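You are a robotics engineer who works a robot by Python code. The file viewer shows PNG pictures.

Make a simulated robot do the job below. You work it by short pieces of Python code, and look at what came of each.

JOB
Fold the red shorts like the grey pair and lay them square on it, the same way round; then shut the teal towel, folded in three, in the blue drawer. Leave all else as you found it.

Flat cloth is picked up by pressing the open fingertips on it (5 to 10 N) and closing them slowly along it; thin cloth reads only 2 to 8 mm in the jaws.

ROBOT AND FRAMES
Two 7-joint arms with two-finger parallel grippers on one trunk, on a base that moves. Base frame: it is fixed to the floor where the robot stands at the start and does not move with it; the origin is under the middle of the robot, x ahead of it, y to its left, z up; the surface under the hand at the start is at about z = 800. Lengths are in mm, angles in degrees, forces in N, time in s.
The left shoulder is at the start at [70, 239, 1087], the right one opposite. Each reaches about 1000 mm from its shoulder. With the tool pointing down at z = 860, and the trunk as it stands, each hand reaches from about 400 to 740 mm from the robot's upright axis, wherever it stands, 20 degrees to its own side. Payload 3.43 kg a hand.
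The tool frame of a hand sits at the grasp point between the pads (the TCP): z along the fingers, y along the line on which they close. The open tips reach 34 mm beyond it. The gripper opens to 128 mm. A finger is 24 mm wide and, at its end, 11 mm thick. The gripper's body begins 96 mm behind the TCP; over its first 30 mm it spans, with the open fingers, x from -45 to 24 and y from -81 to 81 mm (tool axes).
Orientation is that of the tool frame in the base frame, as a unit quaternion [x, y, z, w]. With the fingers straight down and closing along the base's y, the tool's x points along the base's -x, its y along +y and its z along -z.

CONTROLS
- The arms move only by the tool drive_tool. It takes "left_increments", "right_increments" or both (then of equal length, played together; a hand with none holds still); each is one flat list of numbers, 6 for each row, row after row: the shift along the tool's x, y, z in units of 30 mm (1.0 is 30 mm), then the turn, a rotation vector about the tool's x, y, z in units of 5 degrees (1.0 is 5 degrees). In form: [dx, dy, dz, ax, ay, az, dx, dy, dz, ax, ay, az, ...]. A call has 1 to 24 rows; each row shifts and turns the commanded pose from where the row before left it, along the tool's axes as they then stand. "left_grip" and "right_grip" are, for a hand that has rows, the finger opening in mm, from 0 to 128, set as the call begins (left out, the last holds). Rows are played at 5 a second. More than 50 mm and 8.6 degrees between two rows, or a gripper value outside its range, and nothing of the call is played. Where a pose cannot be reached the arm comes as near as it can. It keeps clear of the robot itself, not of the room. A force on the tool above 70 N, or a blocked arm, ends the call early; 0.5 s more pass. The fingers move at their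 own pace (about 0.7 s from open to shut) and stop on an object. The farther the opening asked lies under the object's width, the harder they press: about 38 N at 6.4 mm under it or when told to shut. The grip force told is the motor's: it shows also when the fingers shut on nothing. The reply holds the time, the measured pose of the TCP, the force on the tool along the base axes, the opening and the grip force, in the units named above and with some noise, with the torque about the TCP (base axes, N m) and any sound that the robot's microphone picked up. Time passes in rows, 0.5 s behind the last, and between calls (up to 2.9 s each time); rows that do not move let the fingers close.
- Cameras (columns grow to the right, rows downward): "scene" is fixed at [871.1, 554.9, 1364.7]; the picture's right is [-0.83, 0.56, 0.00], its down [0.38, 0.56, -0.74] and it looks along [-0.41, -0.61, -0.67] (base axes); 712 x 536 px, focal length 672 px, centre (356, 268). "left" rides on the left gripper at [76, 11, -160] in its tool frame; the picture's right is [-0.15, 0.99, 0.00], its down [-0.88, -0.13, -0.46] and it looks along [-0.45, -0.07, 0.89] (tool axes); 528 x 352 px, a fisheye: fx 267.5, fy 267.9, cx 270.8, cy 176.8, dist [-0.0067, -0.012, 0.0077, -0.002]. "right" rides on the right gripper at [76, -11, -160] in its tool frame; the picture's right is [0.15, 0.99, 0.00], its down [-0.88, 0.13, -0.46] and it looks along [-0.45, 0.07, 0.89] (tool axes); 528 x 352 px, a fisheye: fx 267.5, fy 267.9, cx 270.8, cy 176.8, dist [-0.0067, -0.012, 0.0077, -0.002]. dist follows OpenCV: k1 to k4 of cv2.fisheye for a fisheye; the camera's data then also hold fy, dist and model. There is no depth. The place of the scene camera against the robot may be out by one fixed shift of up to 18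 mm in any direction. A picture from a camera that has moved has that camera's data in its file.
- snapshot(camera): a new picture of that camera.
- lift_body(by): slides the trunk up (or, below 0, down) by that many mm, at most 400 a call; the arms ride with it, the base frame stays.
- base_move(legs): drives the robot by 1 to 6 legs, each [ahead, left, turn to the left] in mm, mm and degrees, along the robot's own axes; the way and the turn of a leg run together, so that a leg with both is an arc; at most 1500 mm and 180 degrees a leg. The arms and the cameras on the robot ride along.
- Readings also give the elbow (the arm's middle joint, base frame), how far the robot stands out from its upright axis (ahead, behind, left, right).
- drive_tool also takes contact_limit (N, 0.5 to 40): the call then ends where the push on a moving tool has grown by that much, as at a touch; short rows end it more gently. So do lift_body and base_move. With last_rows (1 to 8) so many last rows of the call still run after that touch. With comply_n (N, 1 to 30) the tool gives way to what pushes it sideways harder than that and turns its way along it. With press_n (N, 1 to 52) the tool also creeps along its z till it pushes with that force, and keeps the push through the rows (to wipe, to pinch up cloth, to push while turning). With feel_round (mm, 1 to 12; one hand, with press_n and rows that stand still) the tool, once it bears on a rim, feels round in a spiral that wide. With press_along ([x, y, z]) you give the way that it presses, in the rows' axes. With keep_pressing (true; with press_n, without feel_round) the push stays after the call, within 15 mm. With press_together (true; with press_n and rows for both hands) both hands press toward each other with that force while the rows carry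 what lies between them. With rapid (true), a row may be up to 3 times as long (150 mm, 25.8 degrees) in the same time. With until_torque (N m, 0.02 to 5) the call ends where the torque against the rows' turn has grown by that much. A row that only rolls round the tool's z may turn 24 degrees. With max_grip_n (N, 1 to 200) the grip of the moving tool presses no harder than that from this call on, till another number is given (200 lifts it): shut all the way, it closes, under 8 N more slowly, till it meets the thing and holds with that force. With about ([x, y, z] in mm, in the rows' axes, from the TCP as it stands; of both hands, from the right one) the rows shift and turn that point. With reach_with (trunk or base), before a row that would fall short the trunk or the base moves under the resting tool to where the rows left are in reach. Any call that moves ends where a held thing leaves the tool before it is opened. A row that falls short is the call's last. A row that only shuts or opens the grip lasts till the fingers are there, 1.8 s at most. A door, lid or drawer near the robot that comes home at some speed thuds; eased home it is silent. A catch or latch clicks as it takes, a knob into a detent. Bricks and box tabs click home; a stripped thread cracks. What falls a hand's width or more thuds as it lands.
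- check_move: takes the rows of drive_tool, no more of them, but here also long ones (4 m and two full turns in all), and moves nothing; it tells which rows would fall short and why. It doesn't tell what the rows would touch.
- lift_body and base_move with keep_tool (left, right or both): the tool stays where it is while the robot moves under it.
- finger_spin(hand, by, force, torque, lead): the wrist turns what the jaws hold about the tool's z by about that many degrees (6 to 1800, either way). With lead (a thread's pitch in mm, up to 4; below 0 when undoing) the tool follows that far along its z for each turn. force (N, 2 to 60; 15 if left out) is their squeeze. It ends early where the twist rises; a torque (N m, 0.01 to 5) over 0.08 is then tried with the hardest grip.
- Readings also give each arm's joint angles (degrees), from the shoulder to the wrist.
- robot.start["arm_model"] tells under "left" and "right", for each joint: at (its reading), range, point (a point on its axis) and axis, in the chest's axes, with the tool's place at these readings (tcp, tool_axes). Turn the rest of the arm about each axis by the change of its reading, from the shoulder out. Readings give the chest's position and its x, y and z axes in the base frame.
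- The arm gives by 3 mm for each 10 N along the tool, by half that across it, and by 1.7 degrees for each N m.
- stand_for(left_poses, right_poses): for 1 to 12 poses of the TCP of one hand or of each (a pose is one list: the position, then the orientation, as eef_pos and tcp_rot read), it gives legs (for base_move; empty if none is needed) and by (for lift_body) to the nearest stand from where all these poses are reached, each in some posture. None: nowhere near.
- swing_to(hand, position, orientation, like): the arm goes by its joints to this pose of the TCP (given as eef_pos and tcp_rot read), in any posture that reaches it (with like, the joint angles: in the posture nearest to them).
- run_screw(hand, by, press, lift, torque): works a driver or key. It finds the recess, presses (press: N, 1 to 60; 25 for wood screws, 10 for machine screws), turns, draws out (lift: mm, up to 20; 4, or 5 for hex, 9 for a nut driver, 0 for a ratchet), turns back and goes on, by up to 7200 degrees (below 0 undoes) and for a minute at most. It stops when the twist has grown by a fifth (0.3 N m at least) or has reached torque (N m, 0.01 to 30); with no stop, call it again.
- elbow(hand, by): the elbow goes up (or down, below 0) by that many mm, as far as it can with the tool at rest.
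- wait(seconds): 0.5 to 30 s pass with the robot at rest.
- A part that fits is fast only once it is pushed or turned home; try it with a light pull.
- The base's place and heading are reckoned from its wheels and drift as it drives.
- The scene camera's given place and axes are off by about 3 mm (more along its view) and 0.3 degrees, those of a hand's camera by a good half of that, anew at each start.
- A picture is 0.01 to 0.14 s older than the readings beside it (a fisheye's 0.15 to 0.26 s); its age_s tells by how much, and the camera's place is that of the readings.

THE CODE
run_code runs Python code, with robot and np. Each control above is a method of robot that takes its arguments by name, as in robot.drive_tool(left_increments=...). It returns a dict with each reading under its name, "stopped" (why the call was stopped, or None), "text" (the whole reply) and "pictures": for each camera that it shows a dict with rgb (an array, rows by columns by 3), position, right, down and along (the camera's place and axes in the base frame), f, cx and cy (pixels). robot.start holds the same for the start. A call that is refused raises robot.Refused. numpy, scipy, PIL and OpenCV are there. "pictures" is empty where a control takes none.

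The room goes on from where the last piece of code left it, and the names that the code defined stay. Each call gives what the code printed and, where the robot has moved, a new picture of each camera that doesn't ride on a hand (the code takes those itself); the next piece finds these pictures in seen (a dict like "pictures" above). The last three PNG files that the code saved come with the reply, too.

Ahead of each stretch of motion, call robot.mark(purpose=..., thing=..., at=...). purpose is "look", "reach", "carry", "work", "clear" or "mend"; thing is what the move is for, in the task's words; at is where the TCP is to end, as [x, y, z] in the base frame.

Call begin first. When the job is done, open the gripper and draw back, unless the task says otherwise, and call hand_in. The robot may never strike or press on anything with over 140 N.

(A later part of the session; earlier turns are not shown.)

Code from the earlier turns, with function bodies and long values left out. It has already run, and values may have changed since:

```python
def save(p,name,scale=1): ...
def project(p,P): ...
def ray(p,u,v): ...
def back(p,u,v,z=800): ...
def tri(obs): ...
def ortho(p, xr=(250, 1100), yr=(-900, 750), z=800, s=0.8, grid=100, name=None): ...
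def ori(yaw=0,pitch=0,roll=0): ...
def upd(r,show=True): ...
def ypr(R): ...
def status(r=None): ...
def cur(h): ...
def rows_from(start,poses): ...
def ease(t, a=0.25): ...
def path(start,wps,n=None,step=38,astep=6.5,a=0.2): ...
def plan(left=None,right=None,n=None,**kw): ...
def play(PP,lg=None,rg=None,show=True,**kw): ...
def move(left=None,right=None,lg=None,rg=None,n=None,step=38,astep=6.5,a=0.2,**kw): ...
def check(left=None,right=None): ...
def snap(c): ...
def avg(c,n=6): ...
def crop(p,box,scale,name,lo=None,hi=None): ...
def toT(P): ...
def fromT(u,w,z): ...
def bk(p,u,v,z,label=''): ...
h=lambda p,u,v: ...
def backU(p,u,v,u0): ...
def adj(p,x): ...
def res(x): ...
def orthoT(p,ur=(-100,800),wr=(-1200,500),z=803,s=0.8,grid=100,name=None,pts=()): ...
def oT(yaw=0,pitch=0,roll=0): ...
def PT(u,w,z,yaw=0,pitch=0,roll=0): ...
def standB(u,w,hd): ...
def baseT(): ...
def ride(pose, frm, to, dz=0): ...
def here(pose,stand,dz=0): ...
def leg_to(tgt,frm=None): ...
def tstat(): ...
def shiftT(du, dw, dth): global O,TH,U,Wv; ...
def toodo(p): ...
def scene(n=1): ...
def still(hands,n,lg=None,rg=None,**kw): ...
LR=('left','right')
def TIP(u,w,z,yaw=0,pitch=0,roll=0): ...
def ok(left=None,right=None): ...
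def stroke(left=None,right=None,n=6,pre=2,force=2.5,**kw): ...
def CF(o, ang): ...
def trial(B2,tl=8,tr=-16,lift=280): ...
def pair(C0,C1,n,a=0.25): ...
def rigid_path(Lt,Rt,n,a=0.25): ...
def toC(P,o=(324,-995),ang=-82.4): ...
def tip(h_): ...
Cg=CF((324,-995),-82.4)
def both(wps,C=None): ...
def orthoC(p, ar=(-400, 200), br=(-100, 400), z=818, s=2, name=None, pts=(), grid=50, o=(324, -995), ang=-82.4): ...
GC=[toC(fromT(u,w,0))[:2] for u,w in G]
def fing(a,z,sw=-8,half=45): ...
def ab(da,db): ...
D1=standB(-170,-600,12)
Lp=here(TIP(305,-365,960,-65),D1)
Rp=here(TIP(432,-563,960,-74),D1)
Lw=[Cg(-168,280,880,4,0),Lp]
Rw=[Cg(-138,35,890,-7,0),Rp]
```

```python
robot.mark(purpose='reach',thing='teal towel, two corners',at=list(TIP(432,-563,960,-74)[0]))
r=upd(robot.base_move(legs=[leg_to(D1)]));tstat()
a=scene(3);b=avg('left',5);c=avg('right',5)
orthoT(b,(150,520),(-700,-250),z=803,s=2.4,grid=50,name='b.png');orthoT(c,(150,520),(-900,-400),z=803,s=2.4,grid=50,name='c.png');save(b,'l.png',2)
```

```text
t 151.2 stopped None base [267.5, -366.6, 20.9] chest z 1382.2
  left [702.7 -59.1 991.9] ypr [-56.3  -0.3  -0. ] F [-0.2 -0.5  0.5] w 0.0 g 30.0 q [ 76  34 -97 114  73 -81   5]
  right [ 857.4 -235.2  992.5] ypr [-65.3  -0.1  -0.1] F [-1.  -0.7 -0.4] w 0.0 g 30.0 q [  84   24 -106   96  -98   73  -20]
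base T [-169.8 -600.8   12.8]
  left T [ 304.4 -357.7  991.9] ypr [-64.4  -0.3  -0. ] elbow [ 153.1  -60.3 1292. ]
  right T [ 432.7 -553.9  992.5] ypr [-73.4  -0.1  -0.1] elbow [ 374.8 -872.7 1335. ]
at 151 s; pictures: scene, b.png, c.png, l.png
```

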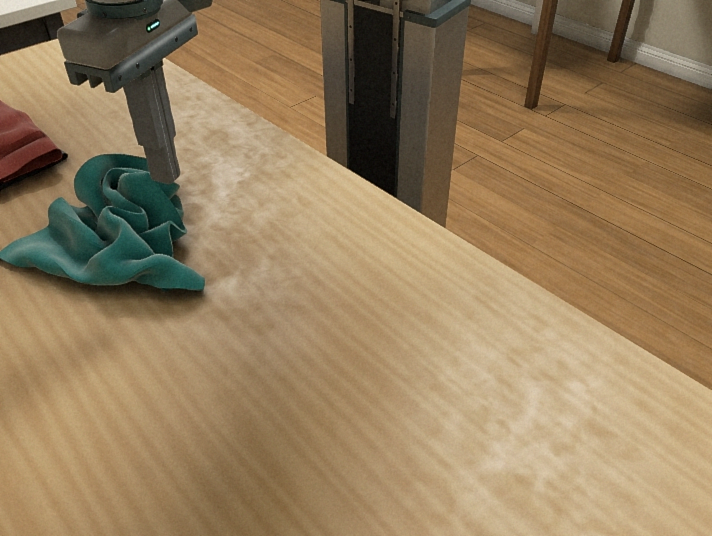

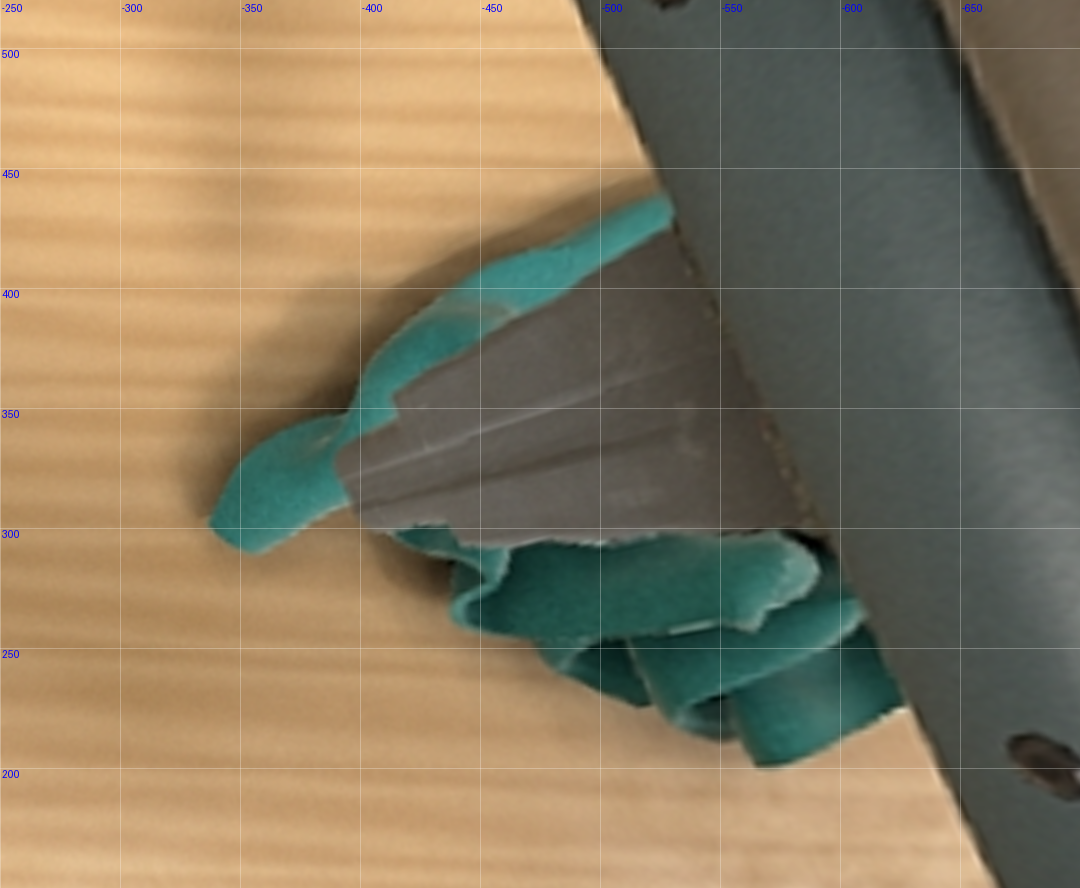

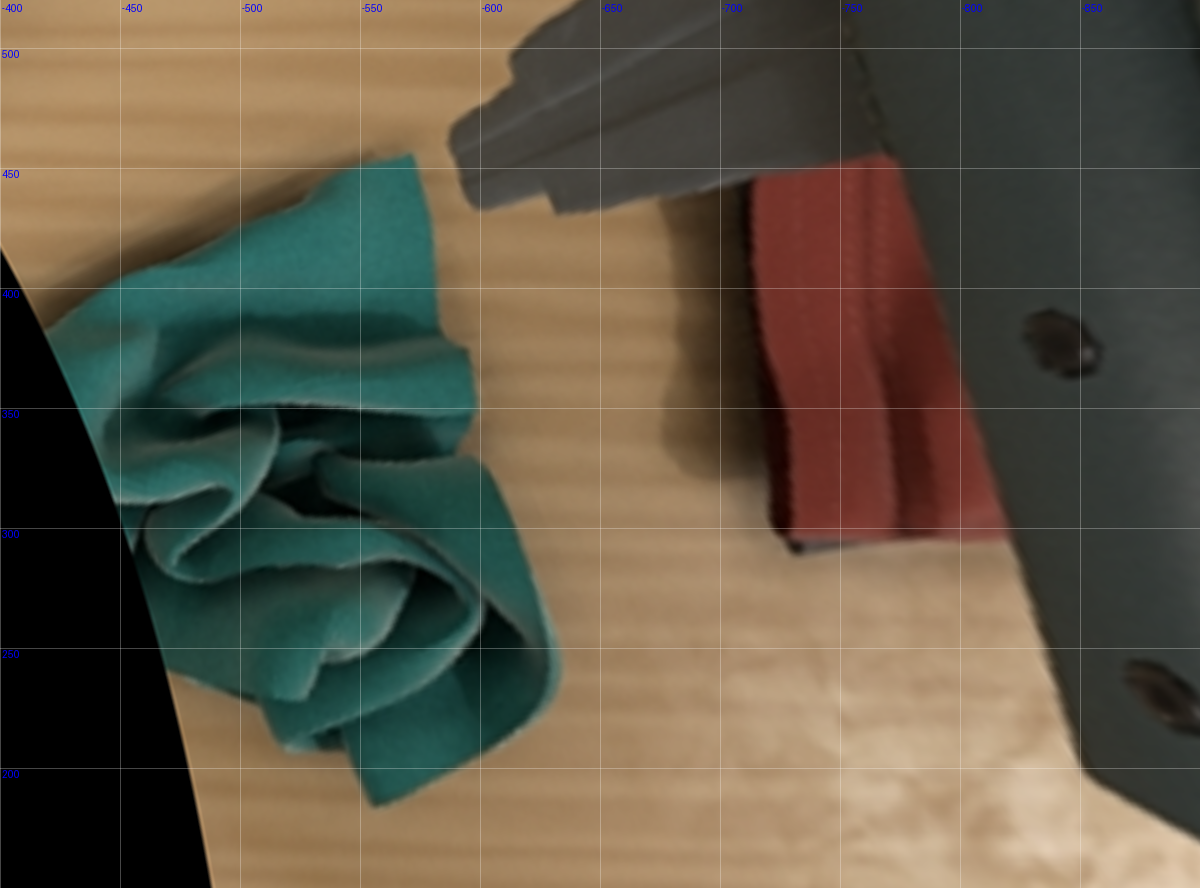

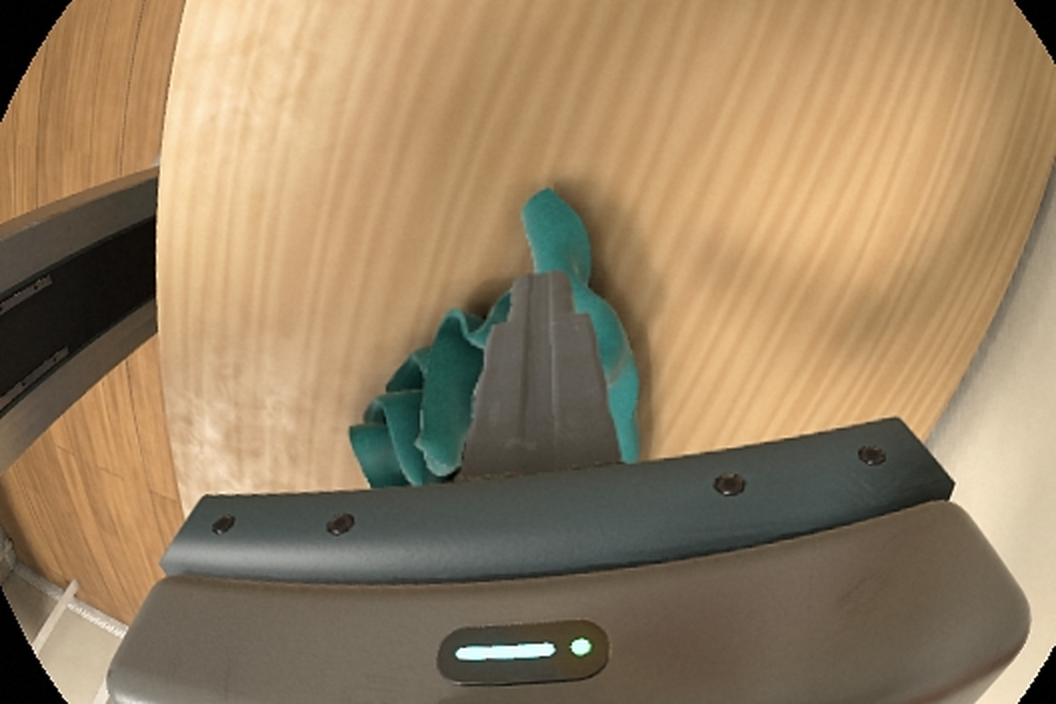

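```python
Lw=[TIP(313,-360,870,-56),TIP(313,-360,812,-56)];Rw=[TIP(425,-562,870,-72),TIP(425,-562,814,-72)]
if ok(Lw,Rw):
    robot.mark(purpose='reach',thing='teal towel, two corners',at=list(Rw[-1][0]))
    move(left=Lw,right=Rw,lg=54,rg=36,n=8)
    still(LR,7,press_n=7,keep_pressing=True);tstat()
    save(snap('left'),'l.png',2);save(snap('right'),'r.png',2)
```

```text
every row is in reach
t 153.4 stopped None base [267.4, -366.5, 20.9] chest z 1382.2
  left [710.8 -59.4 845.7] ypr [-48.2   0.1   0. ] F [ 0.2 -0.5  0.7] w 54.0 g 0.2 q [  64   30 -102   99   62  -71    8]
  right [ 850.1 -243.3  848.2] ypr [-63.8   0.1   0.1] F [-0.8 -0.2  0.3] w 35.9 g 0.1 q [  72   21 -110   86 -107   63  -24]
  > left joints allow a turn about the tool's z of: [190.0, -230.0]
  > right joints allow a turn about the tool's z of: [230.0, -150.0]
t 155.0 stopped None base [267.4, -366.5, 20.9] chest z 1382.5
  left [710.5 -59.4 834. ] ypr [-48.2  -0.    0. ] F [-2.   0.5  9.6] w 54.0 g 0.3 q [  63   29 -102   98   62  -70    7]
  right [ 850.  -243.3  837.6] ypr [-63.8   0.1   0.1] F [ 0.1 -0.8  6.5] w 35.9 g 0.0 q [  71   21 -110   84 -107   63  -25]
  > left joints allow a turn about the tool's z of: [190.0, -230.0]
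  > right joints allow a turn about the tool's z of: [230.0, -150.0]
base T [-169.9 -600.7   12.8]
  left T [ 312.1 -359.1  834. ] ypr [-56.3  -0.    0. ] elbow [ 144.   -95.4 1202. ]
  right T [ 424.2 -560.8  837.6] ypr [-71.9   0.1   0.1] elbow [ 354.7 -850.6 1239. ]
at 155 s; pictures: scene, l.png, r.png
```

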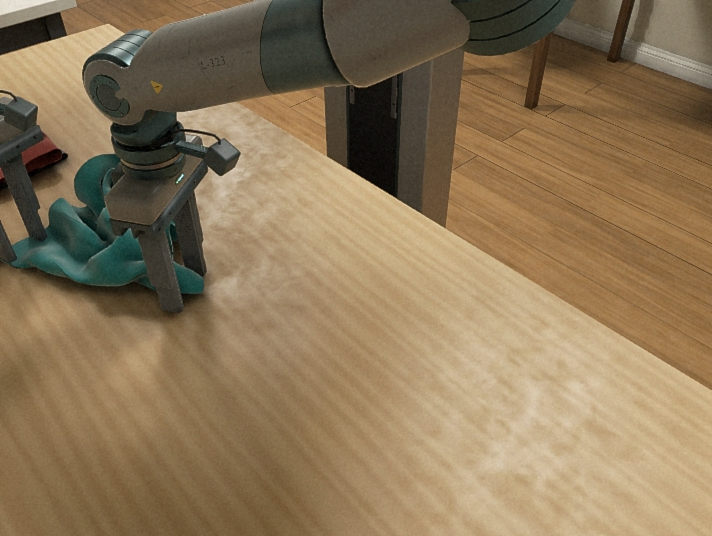

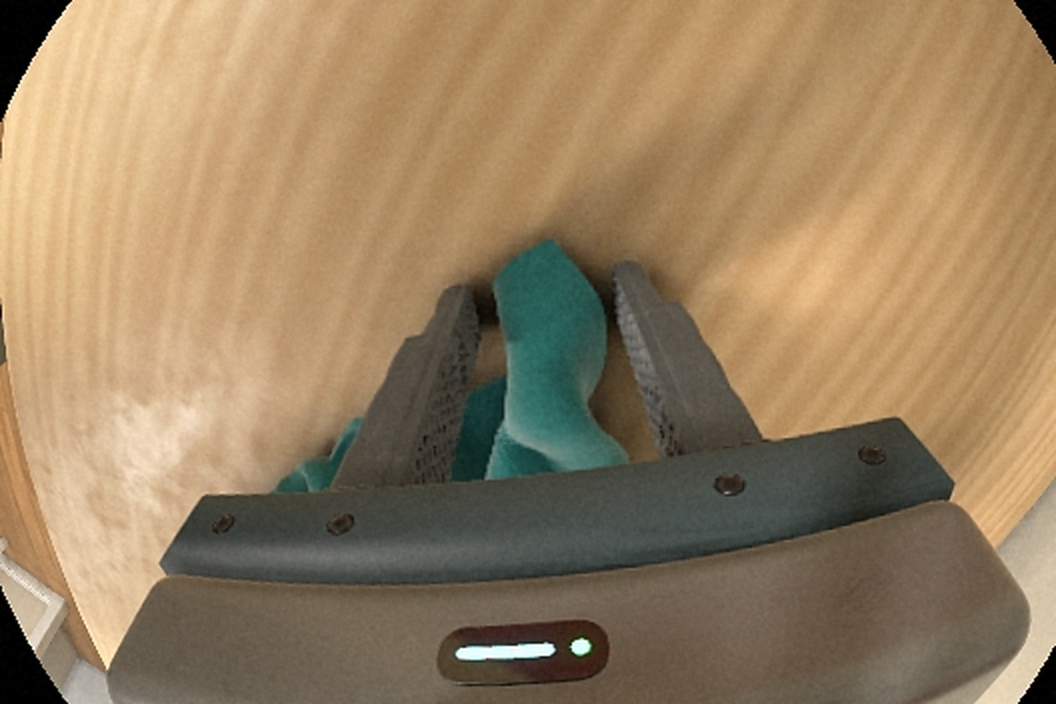

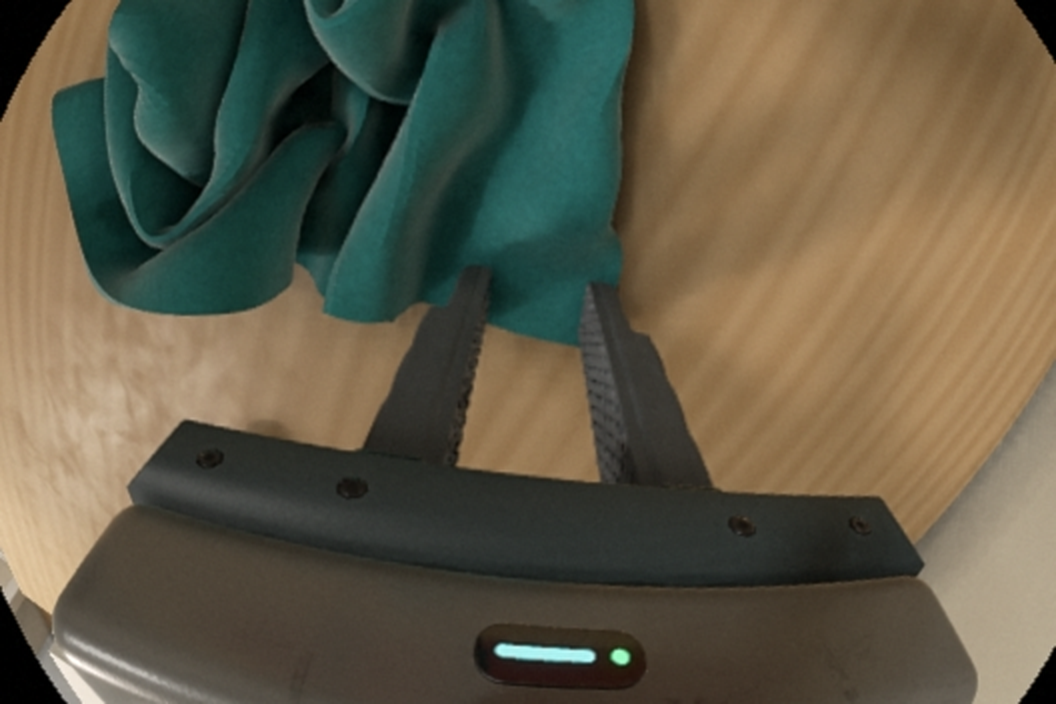

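```python
robot.mark(purpose='work',thing='teal towel: pinch two corners',at=list(cur('right')[0]))
still(LR,7,lg=0,rg=0,press_n=6,max_grip_n=38);tstat()
save(snap('left'),'l.png',2);save(snap('right'),'r.png',2)
```

```text
t 157.4 stopped None base [267.4, -366.5, 20.9] chest z 1382.2
  left [711.2 -59.7 834. ] ypr [-48.2  -0.    0. ] F [-1.8 -0.7  6.3] w 4.6 g 38.2 q [  63   29 -102   98   62  -70    7]
  right [ 850.  -243.   837.8] ypr [-63.8  -0.1   0.1] F [-0.2 -1.1  5.3] w 4.6 g 23.5 q [  71   21 -110   84 -107   63  -25]
  > left joints allow a turn about the tool's z of: [190.0, -230.0]
  > right joints allow a turn about the tool's z of: [230.0, -150.0]
base T [-169.9 -600.7   12.8]
  left T [ 312.7 -359.5  834. ] ypr [-56.3  -0.    0. ] elbow [ 144.   -95.4 1202. ]
  right T [ 424.3 -560.5  837.8] ypr [-71.9  -0.1   0.1] elbow [ 354.7 -850.6 1239. ]
at 157 s; pictures: scene, l.png, r.png
```

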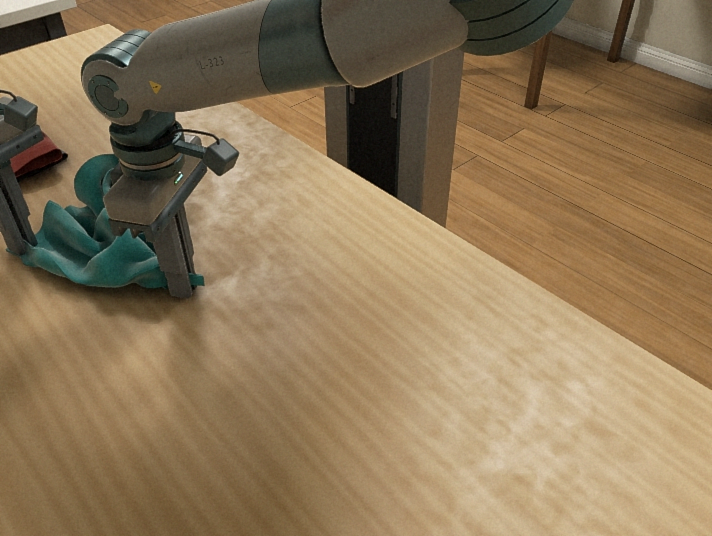

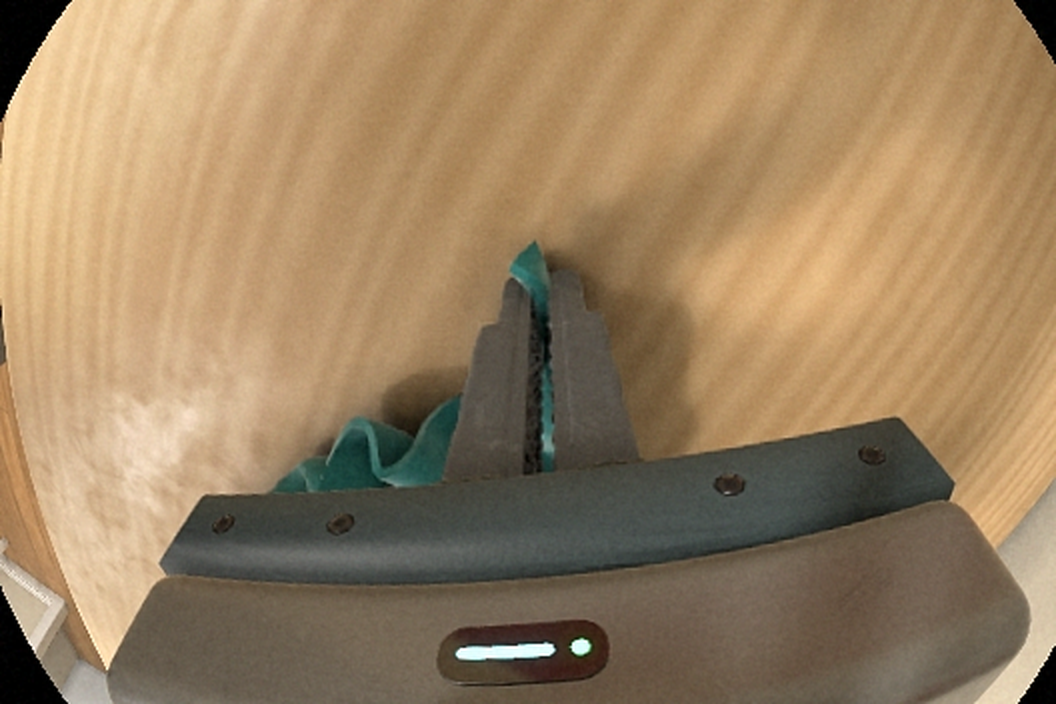

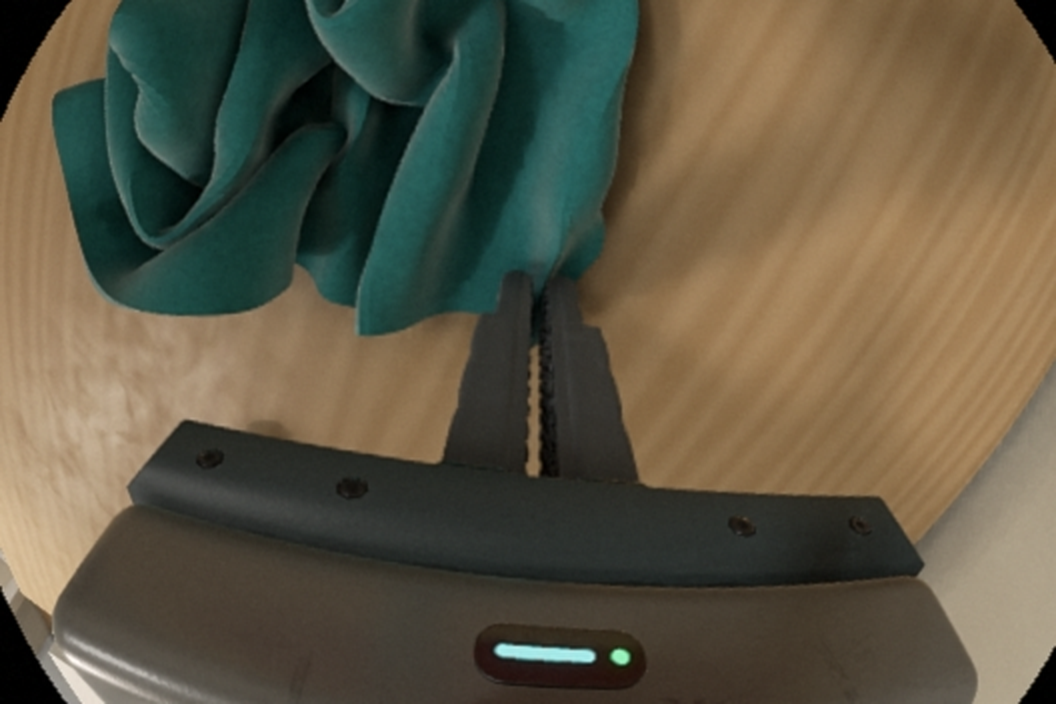

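```python
Lw=[TIP(312,-355,900,-60),TIP(305,-335,1100,-75),TIP(290,-315,1340,-90)];Rw=[TIP(418,-561,900,-74),TIP(365,-565,1100,-82),TIP(300,-557,1340,-90)]
if ok(Lw,Rw):
    robot.mark(purpose='work',thing='teal towel: let it fall open',at=list(Rw[-1][0]))
    move(left=Lw,right=Rw,step=36,lg=0,rg=0,max_grip_n=200);tstat()
    save(snap('left'),'l.png',2);save(snap('right'),'r.png',2)
```

```text
every row is in reach
t 162.0 stopped None base [267.4, -366.5, 20.9] chest z 1382.3
  left [ 681.4  -18.4 1371.3] ypr [-81.6   0.    0.3] F [-0.2 -0.4 -0.7] w 4.6 g 38.0 q [ 112   39  -82  111  114 -103  -26]
  right [ 726.4 -256.2 1371.7] ypr [-82.1   0.1   0.2] F [-0.5  0.1 -1.2] w 4.6 g 23.8 q [116  26 -84 113 -62  96  12]
  > left joints allow a turn about the tool's z of: [150.0, -230.0]
  > right joints allow a turn about the tool's z of: [200.0, -190.0]
base T [-169.9 -600.7   12.8]
  left T [ 289.  -314.4 1371.3] ypr [-89.7   0.    0.3] elbow [ 111.8  -38.3 1519. ]
  right T [ 300.1 -556.2 1371.7] ypr [-90.2   0.1   0.2] elbow [ 336.1 -889.4 1560. ]
at 163 s; pictures: scene, l.png, r.png
```

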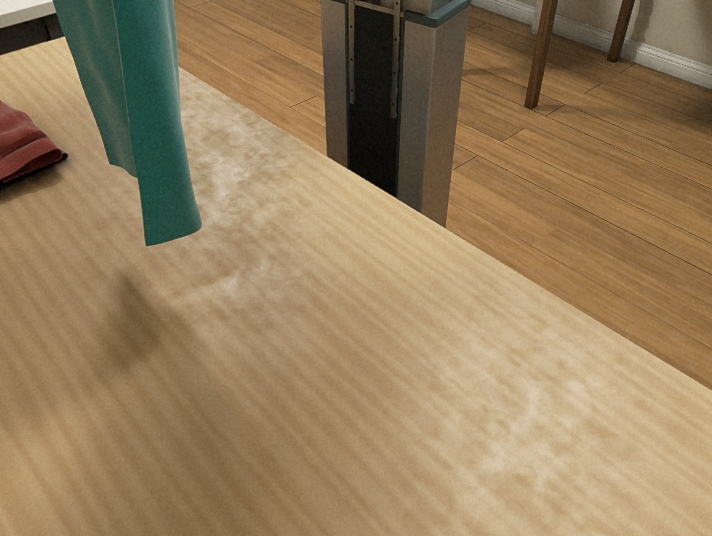

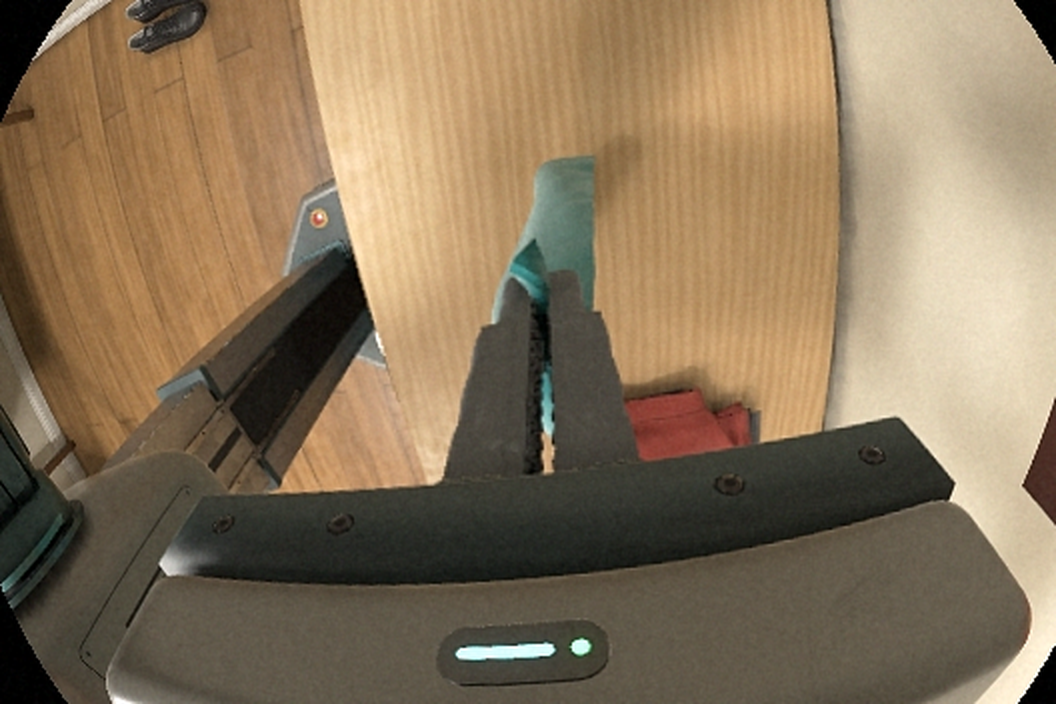

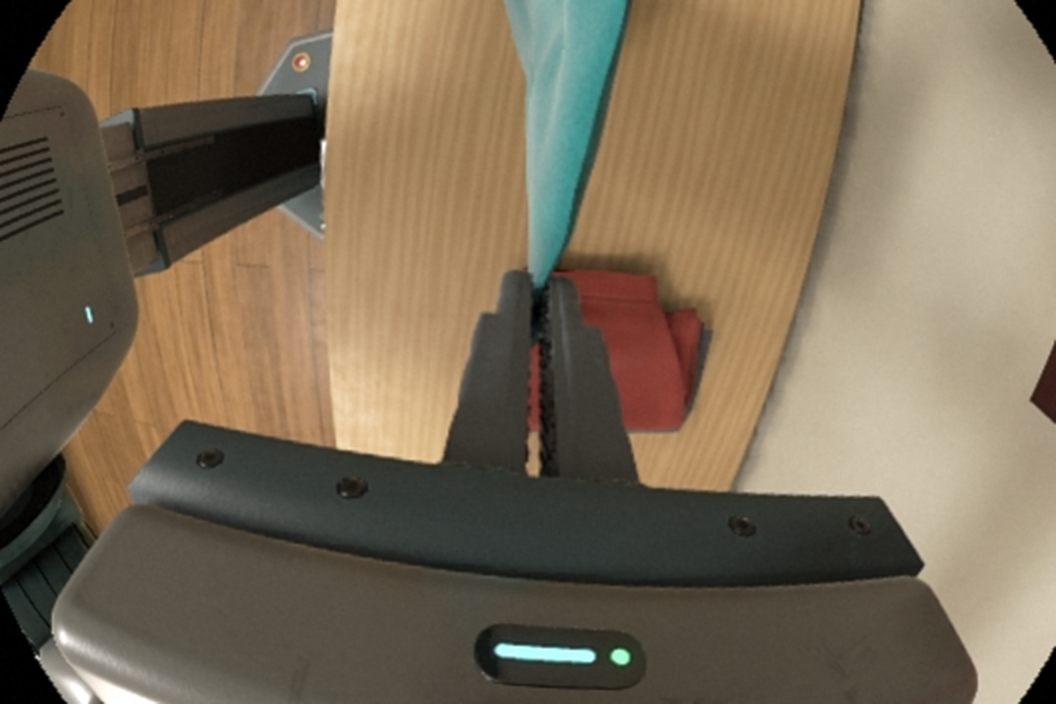

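```python
a=scene(3);b=avg('left',3);c=avg('right',3)
X,e=tri([(a,146,246),(b,297,78)]);print(toT(X),e)
d=ray(a,109,163)
for t in np.arange(880,1060,20): print(toT(a['position']+t*d))
print(toT(tip('left')),toT(tip('right')))
crop(a,(40,0,240,270),4,'a.png');crop(c,(220,0,340,180),5,'c.png')
print([toT(c['position']+t*ray(c,520,200)) for t in(300,400,500)],[toT(b['position']+t*ray(b,515,242)) for t in(400,500,600)])
```

```text
[ 357.1 -310.7  925.1] [array([ 7.2, -0.6]), array([2.9, 1. ])]
[ 308.  -507.4  904.8]
[ 302.4 -523.5  894.4]
[ 296.8 -539.7  884. ]
[ 291.2 -555.8  873.6]
[ 285.6 -571.9  863.2]
[ 280.1 -588.1  852.7]
[ 274.5 -604.2  842.3]
[ 268.9 -620.3  831.9]
[ 263.3 -636.5  821.5]
[ 289.2 -314.4 1337.3] [ 300.2 -556.3 1337.7]
[array([ 544.3, -544.6, 1386.7]), array([ 629.2, -566.2, 1338.5]), array([ 714.2, -587.8, 1290.4])] [array([ 586.4, -460. , 1365.5]), array([ 658.4, -515.7, 1324.2]), array([ 730.5, -571.4, 1282.9])]
at 166 s; pictures: a.png, c.png
```

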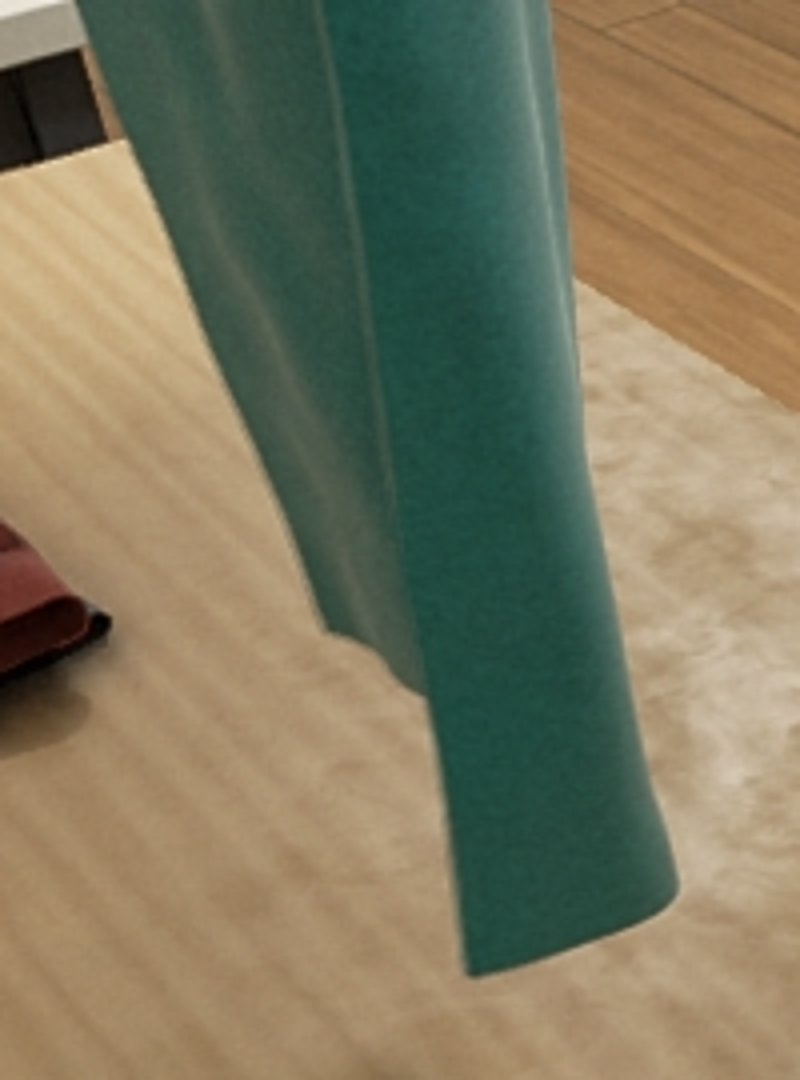

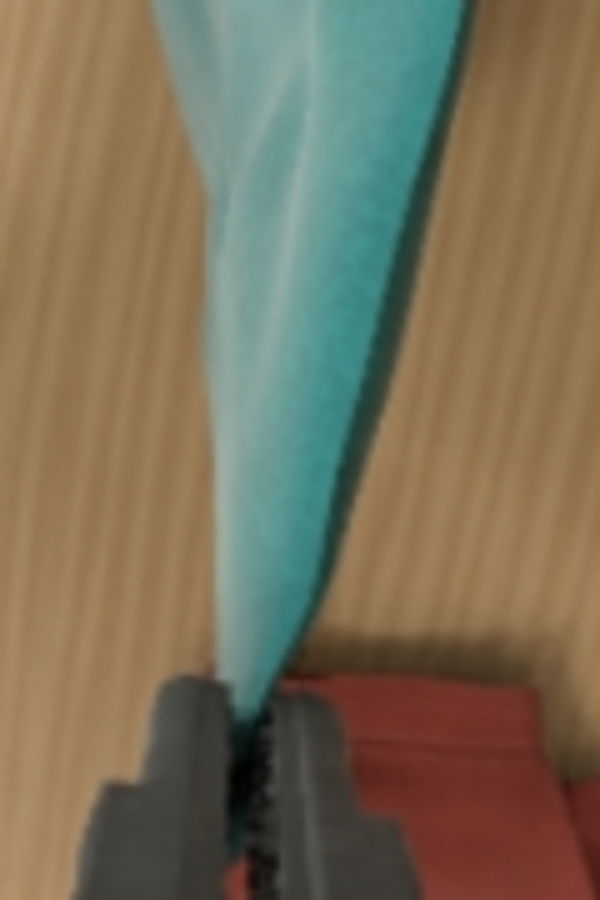

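```python
robot.mark(purpose='work',thing='teal towel: draw the top edge straight',at=list(TIP(295,-290,1338,-90)[0]))
move(left=[TIP(296,-282,1338,-90)],n=8,a=0.1,contact_limit=3);tstat()
print(np.linalg.norm(tip('left')-tip('right')))
a=scene(2);crop(a,(40,0,240,270),4,'a.png');save(snap('left'),'l.png',2);save(snap('right'),'r.png',2)
```

```text
t 168.1 stopped stopped in row 6 (left hand): the force on the tool changed by as much as was asked; the commanded pose now lies on the row's line, as far along as the tool got base [267.4, -366.5, 20.9] chest z 1381.8
  left [ 682.8   -3.7 1371.2] ypr [-81.9   0.    0.2] F [ 0.  -2.5 -0.6] w 4.6 g 38.8 q [ 115   40  -86  110  114 -101  -30]
  right [ 726.4 -255.4 1372.2] ypr [-82.1  -0.1   0.3] F [-0.7  2.3  0. ] w 4.6 g 23.4 q [116  26 -84 113 -62  96  12]
  > left joints allow a turn about the tool's z of: [140.0, -230.0]
  > stopped in row 6 (left hand): the force on the tool changed by as much as was asked; the commanded pose now lies on the row's line, as far along as the tool got
base T [-169.9 -600.7   12.8]
  left T [ 292.5 -300.1 1371.2] ypr [-90.    0.    0.2] elbow [  98.6  -31.4 1528. ]
  right T [ 300.2 -555.4 1372.2] ypr [-90.2  -0.1   0.3] elbow [ 335.1 -889.3 1560. ]
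255.36474129850046
at 169 s; pictures: scene, a.png, l.png, r.png
```

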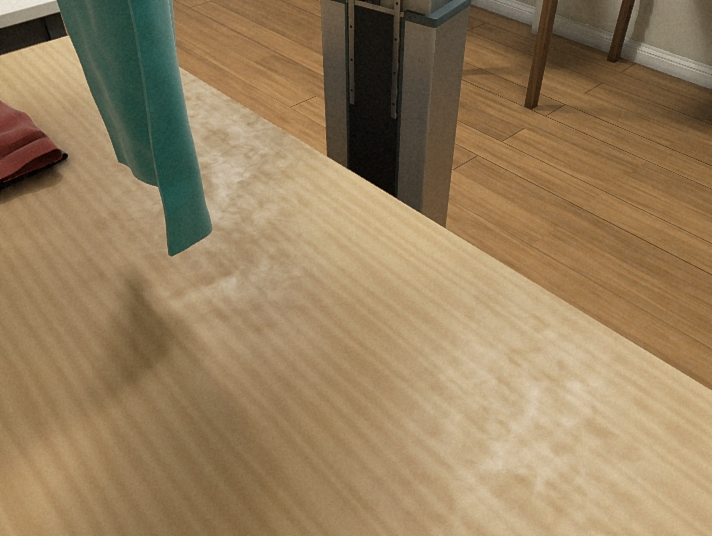

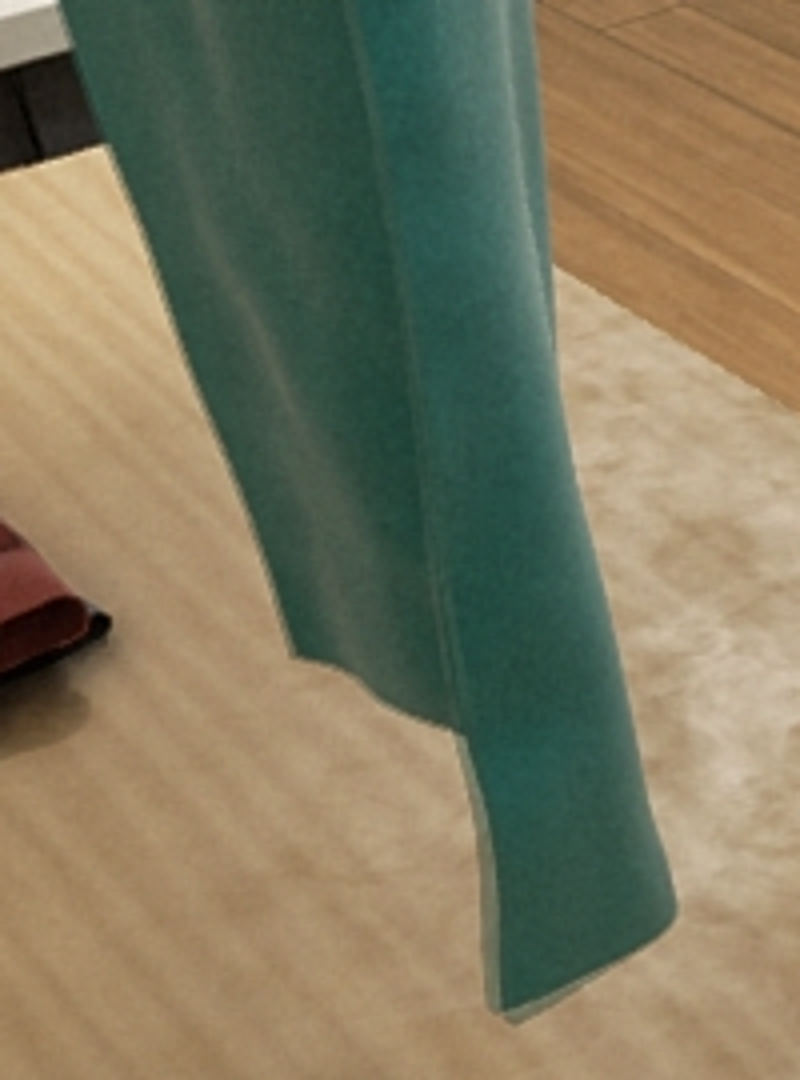

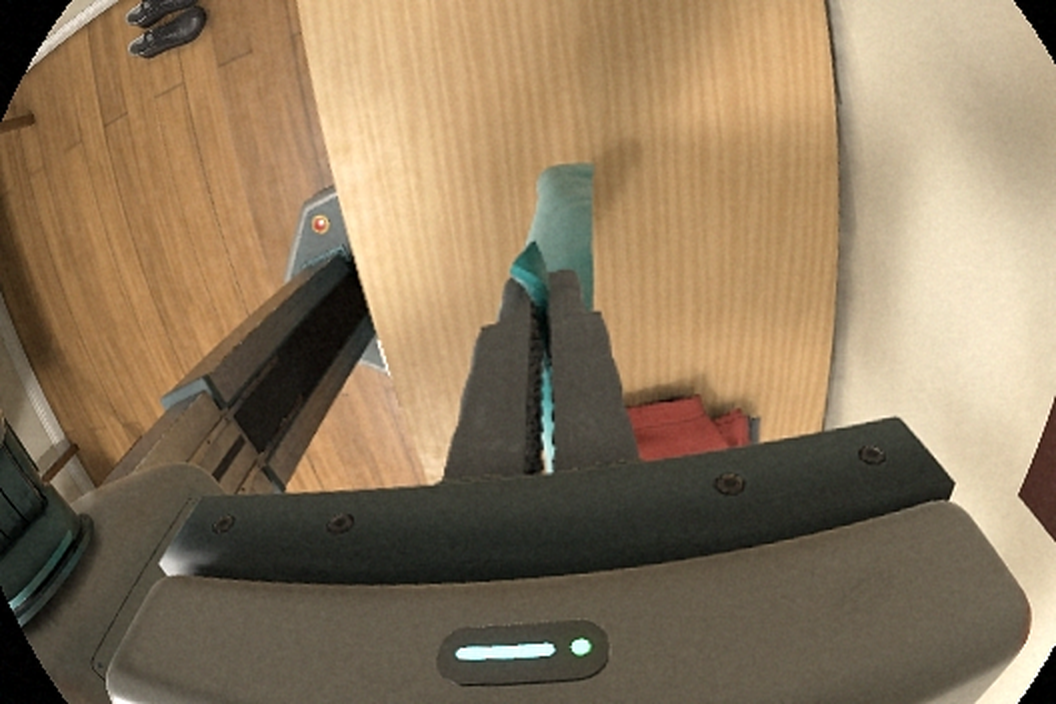

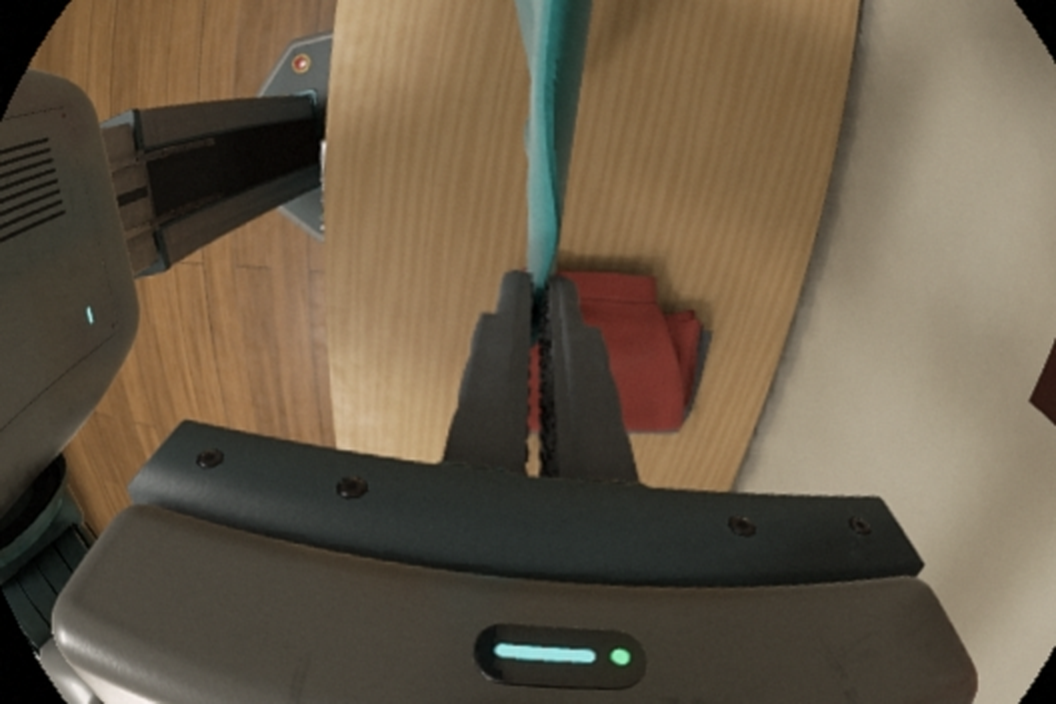

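```python
WL,WR=-304,-556
def tw(wps): return [TIP(u,WL,z,-90,0,sw) for u,z,sw in wps],[TIP(u,WR,z,-90,0,sw) for u,z,sw in wps]
print(TIP(0,0,0,-90,0,20)[1].apply([0,0,1]))
La,Ra=tw([(430,1330,0),(525,1285,0)]);Lb,Rb=tw([(490,1215,0),(380,1120,0),(250,1030,0),(130,955,0)])
if ok(La+Lb,Ra+Rb):
    robot.mark(purpose='carry',thing='teal towel: lay it out flat',at=list(Rb[-1][0]))
    P1=plan(La,Ra,n=11,a=0.35)
    play(P1,show=False)
    P2={'left':path(La[-1],Lb,n=22,a=0.15),'right':path(Ra[-1],Rb,n=22,a=0.15)}
    play(P2);tstat()
    a=scene(3);b=avg('left',3);c=avg('right',3)
    orthoT(a,(0,650),(-750,-150),z=804,s=1.6,grid=50,name='a.png');save(b,'l.png',2);save(c,'r.png',2)
```

```text
[ 0.3  0.  -0.9]
every row is in reach
t 179.4 stopped None base [267.4, -366.5, 20.9] chest z 1381.7
  left [521.1 -28.7 989.9] ypr [-82.    0.2  -0.1] F [ 0.5 -2.3  0. ] w 4.6 g 37.9 q [  76   51 -109  142   61  -80   -7]
  right [ 556.5 -280.7  990.2] ypr [-81.9   0.2  -0.1] F [-0.3  1.8  0. ] w 4.6 g 23.8 q [  76   13 -110  138 -116   85   51]
  > left joints allow a turn about the tool's z of: [180.0, -190.0]
  > right joints allow a turn about the tool's z of: [140.0, -260.0]
base T [-169.9 -600.7   12.8]
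  left T [ 128.9 -302.   989.9] ypr [-90.1   0.2  -0.1] elbow [  56.3   19.1 1303. ]
  right T [ 128.4 -556.5  990.2] ypr [-90.    0.2  -0.1] elbow [ 366.  -792.6 1269. ]
at 180 s; pictures: scene, a.png, l.png, r.png
```

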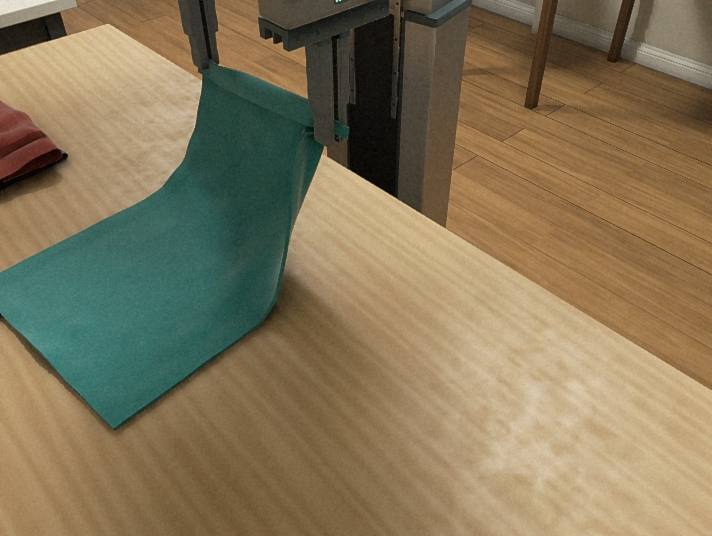

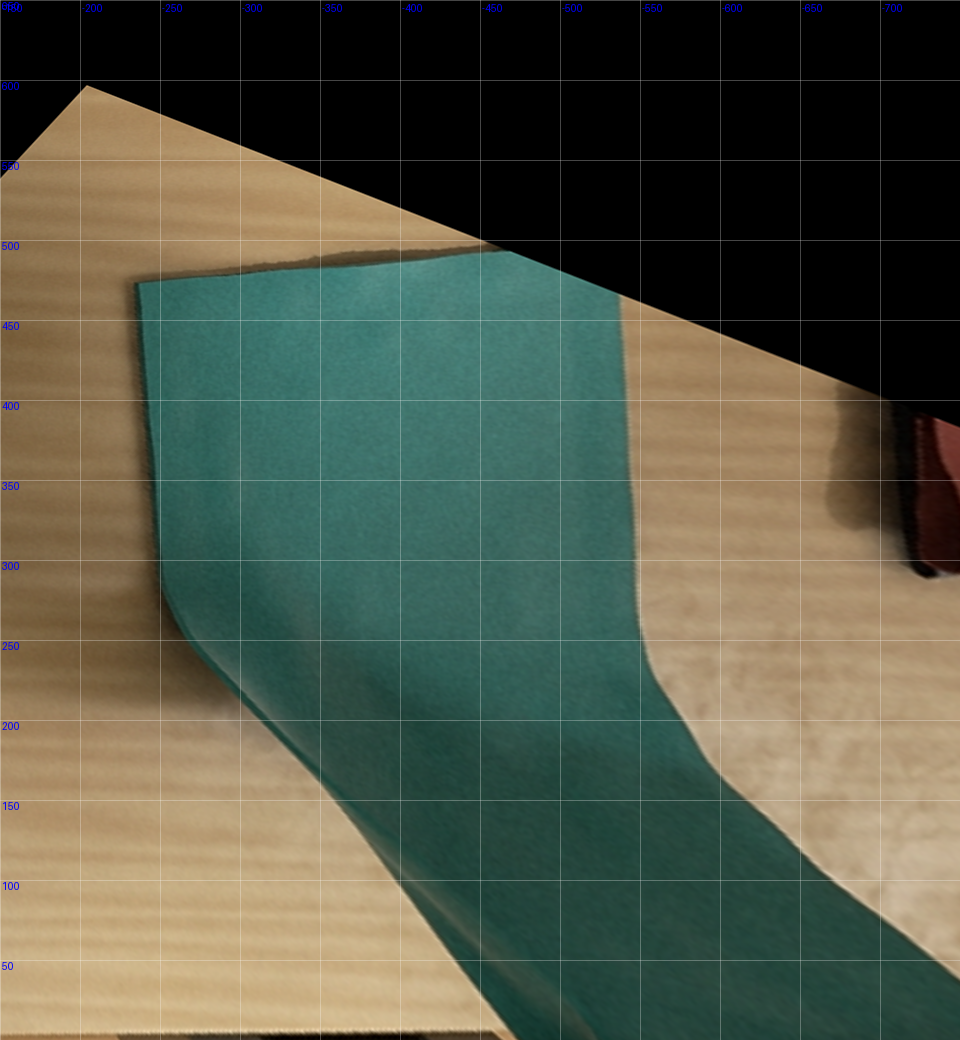

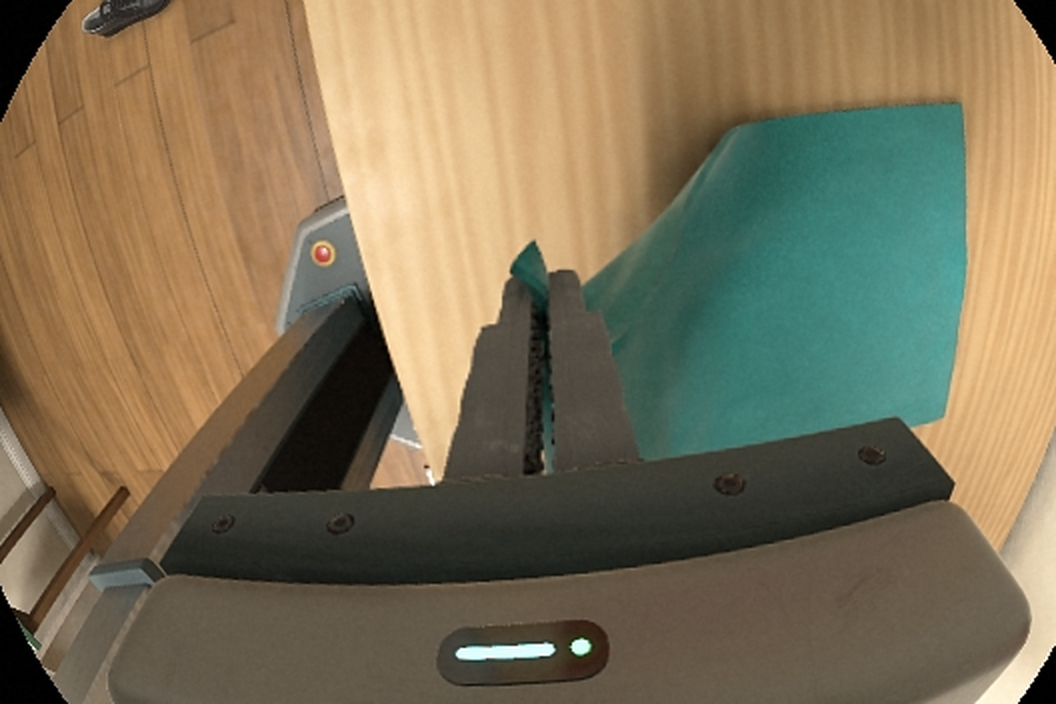

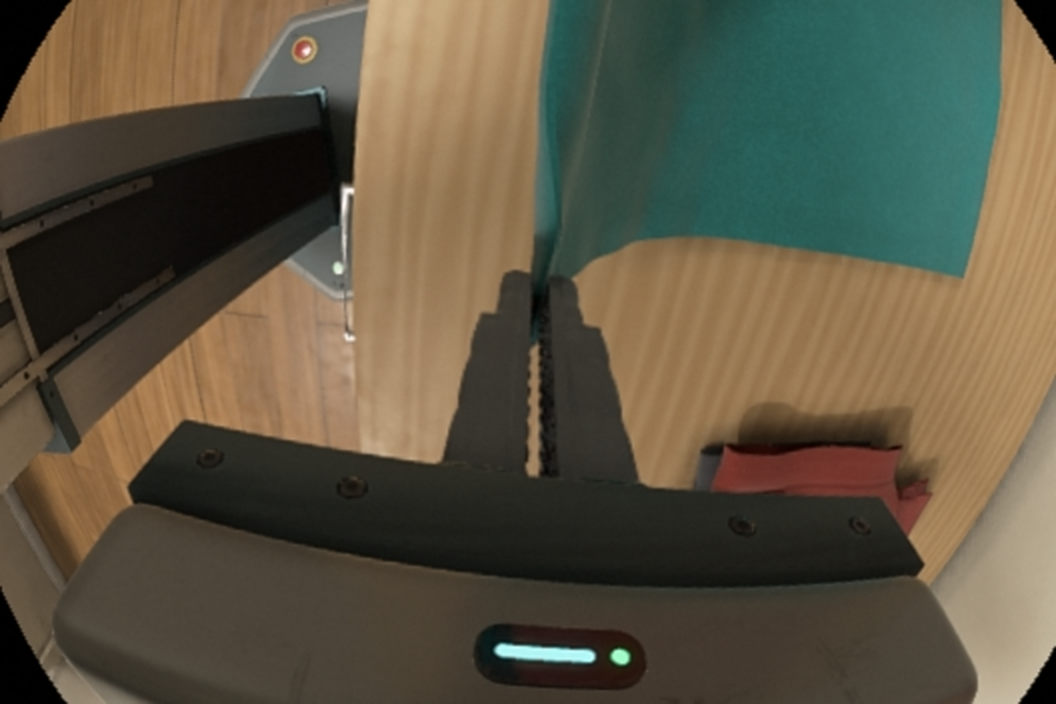

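```python
crop(a,(170,40,370,240),5,'a.png')
print(toT(back(b,480.5,51,803)),toT(back(b,472.5,208,803)),toT(back(c,482,138,803)),toT(back(a,114.5,428.5,803)))
orthoT(b,(50,600),(-650,-150),z=803,s=1.8,grid=50,name='b.png');orthoT(c,(50,600),(-800,-300),z=803,s=1.8,grid=50,name='c.png')
print(project(a,tip('left')),project(a,tip('right')))
```

```text
[ 469.1 -232.7  803. ] [ 500.3 -530.9  803. ] [ 493.4 -528.3  803. ] [ 471.9 -236.2  803. ]
[329.7 138.7] [204.8  64.1]
at 180 s; pictures: a.png, b.png, c.png
```

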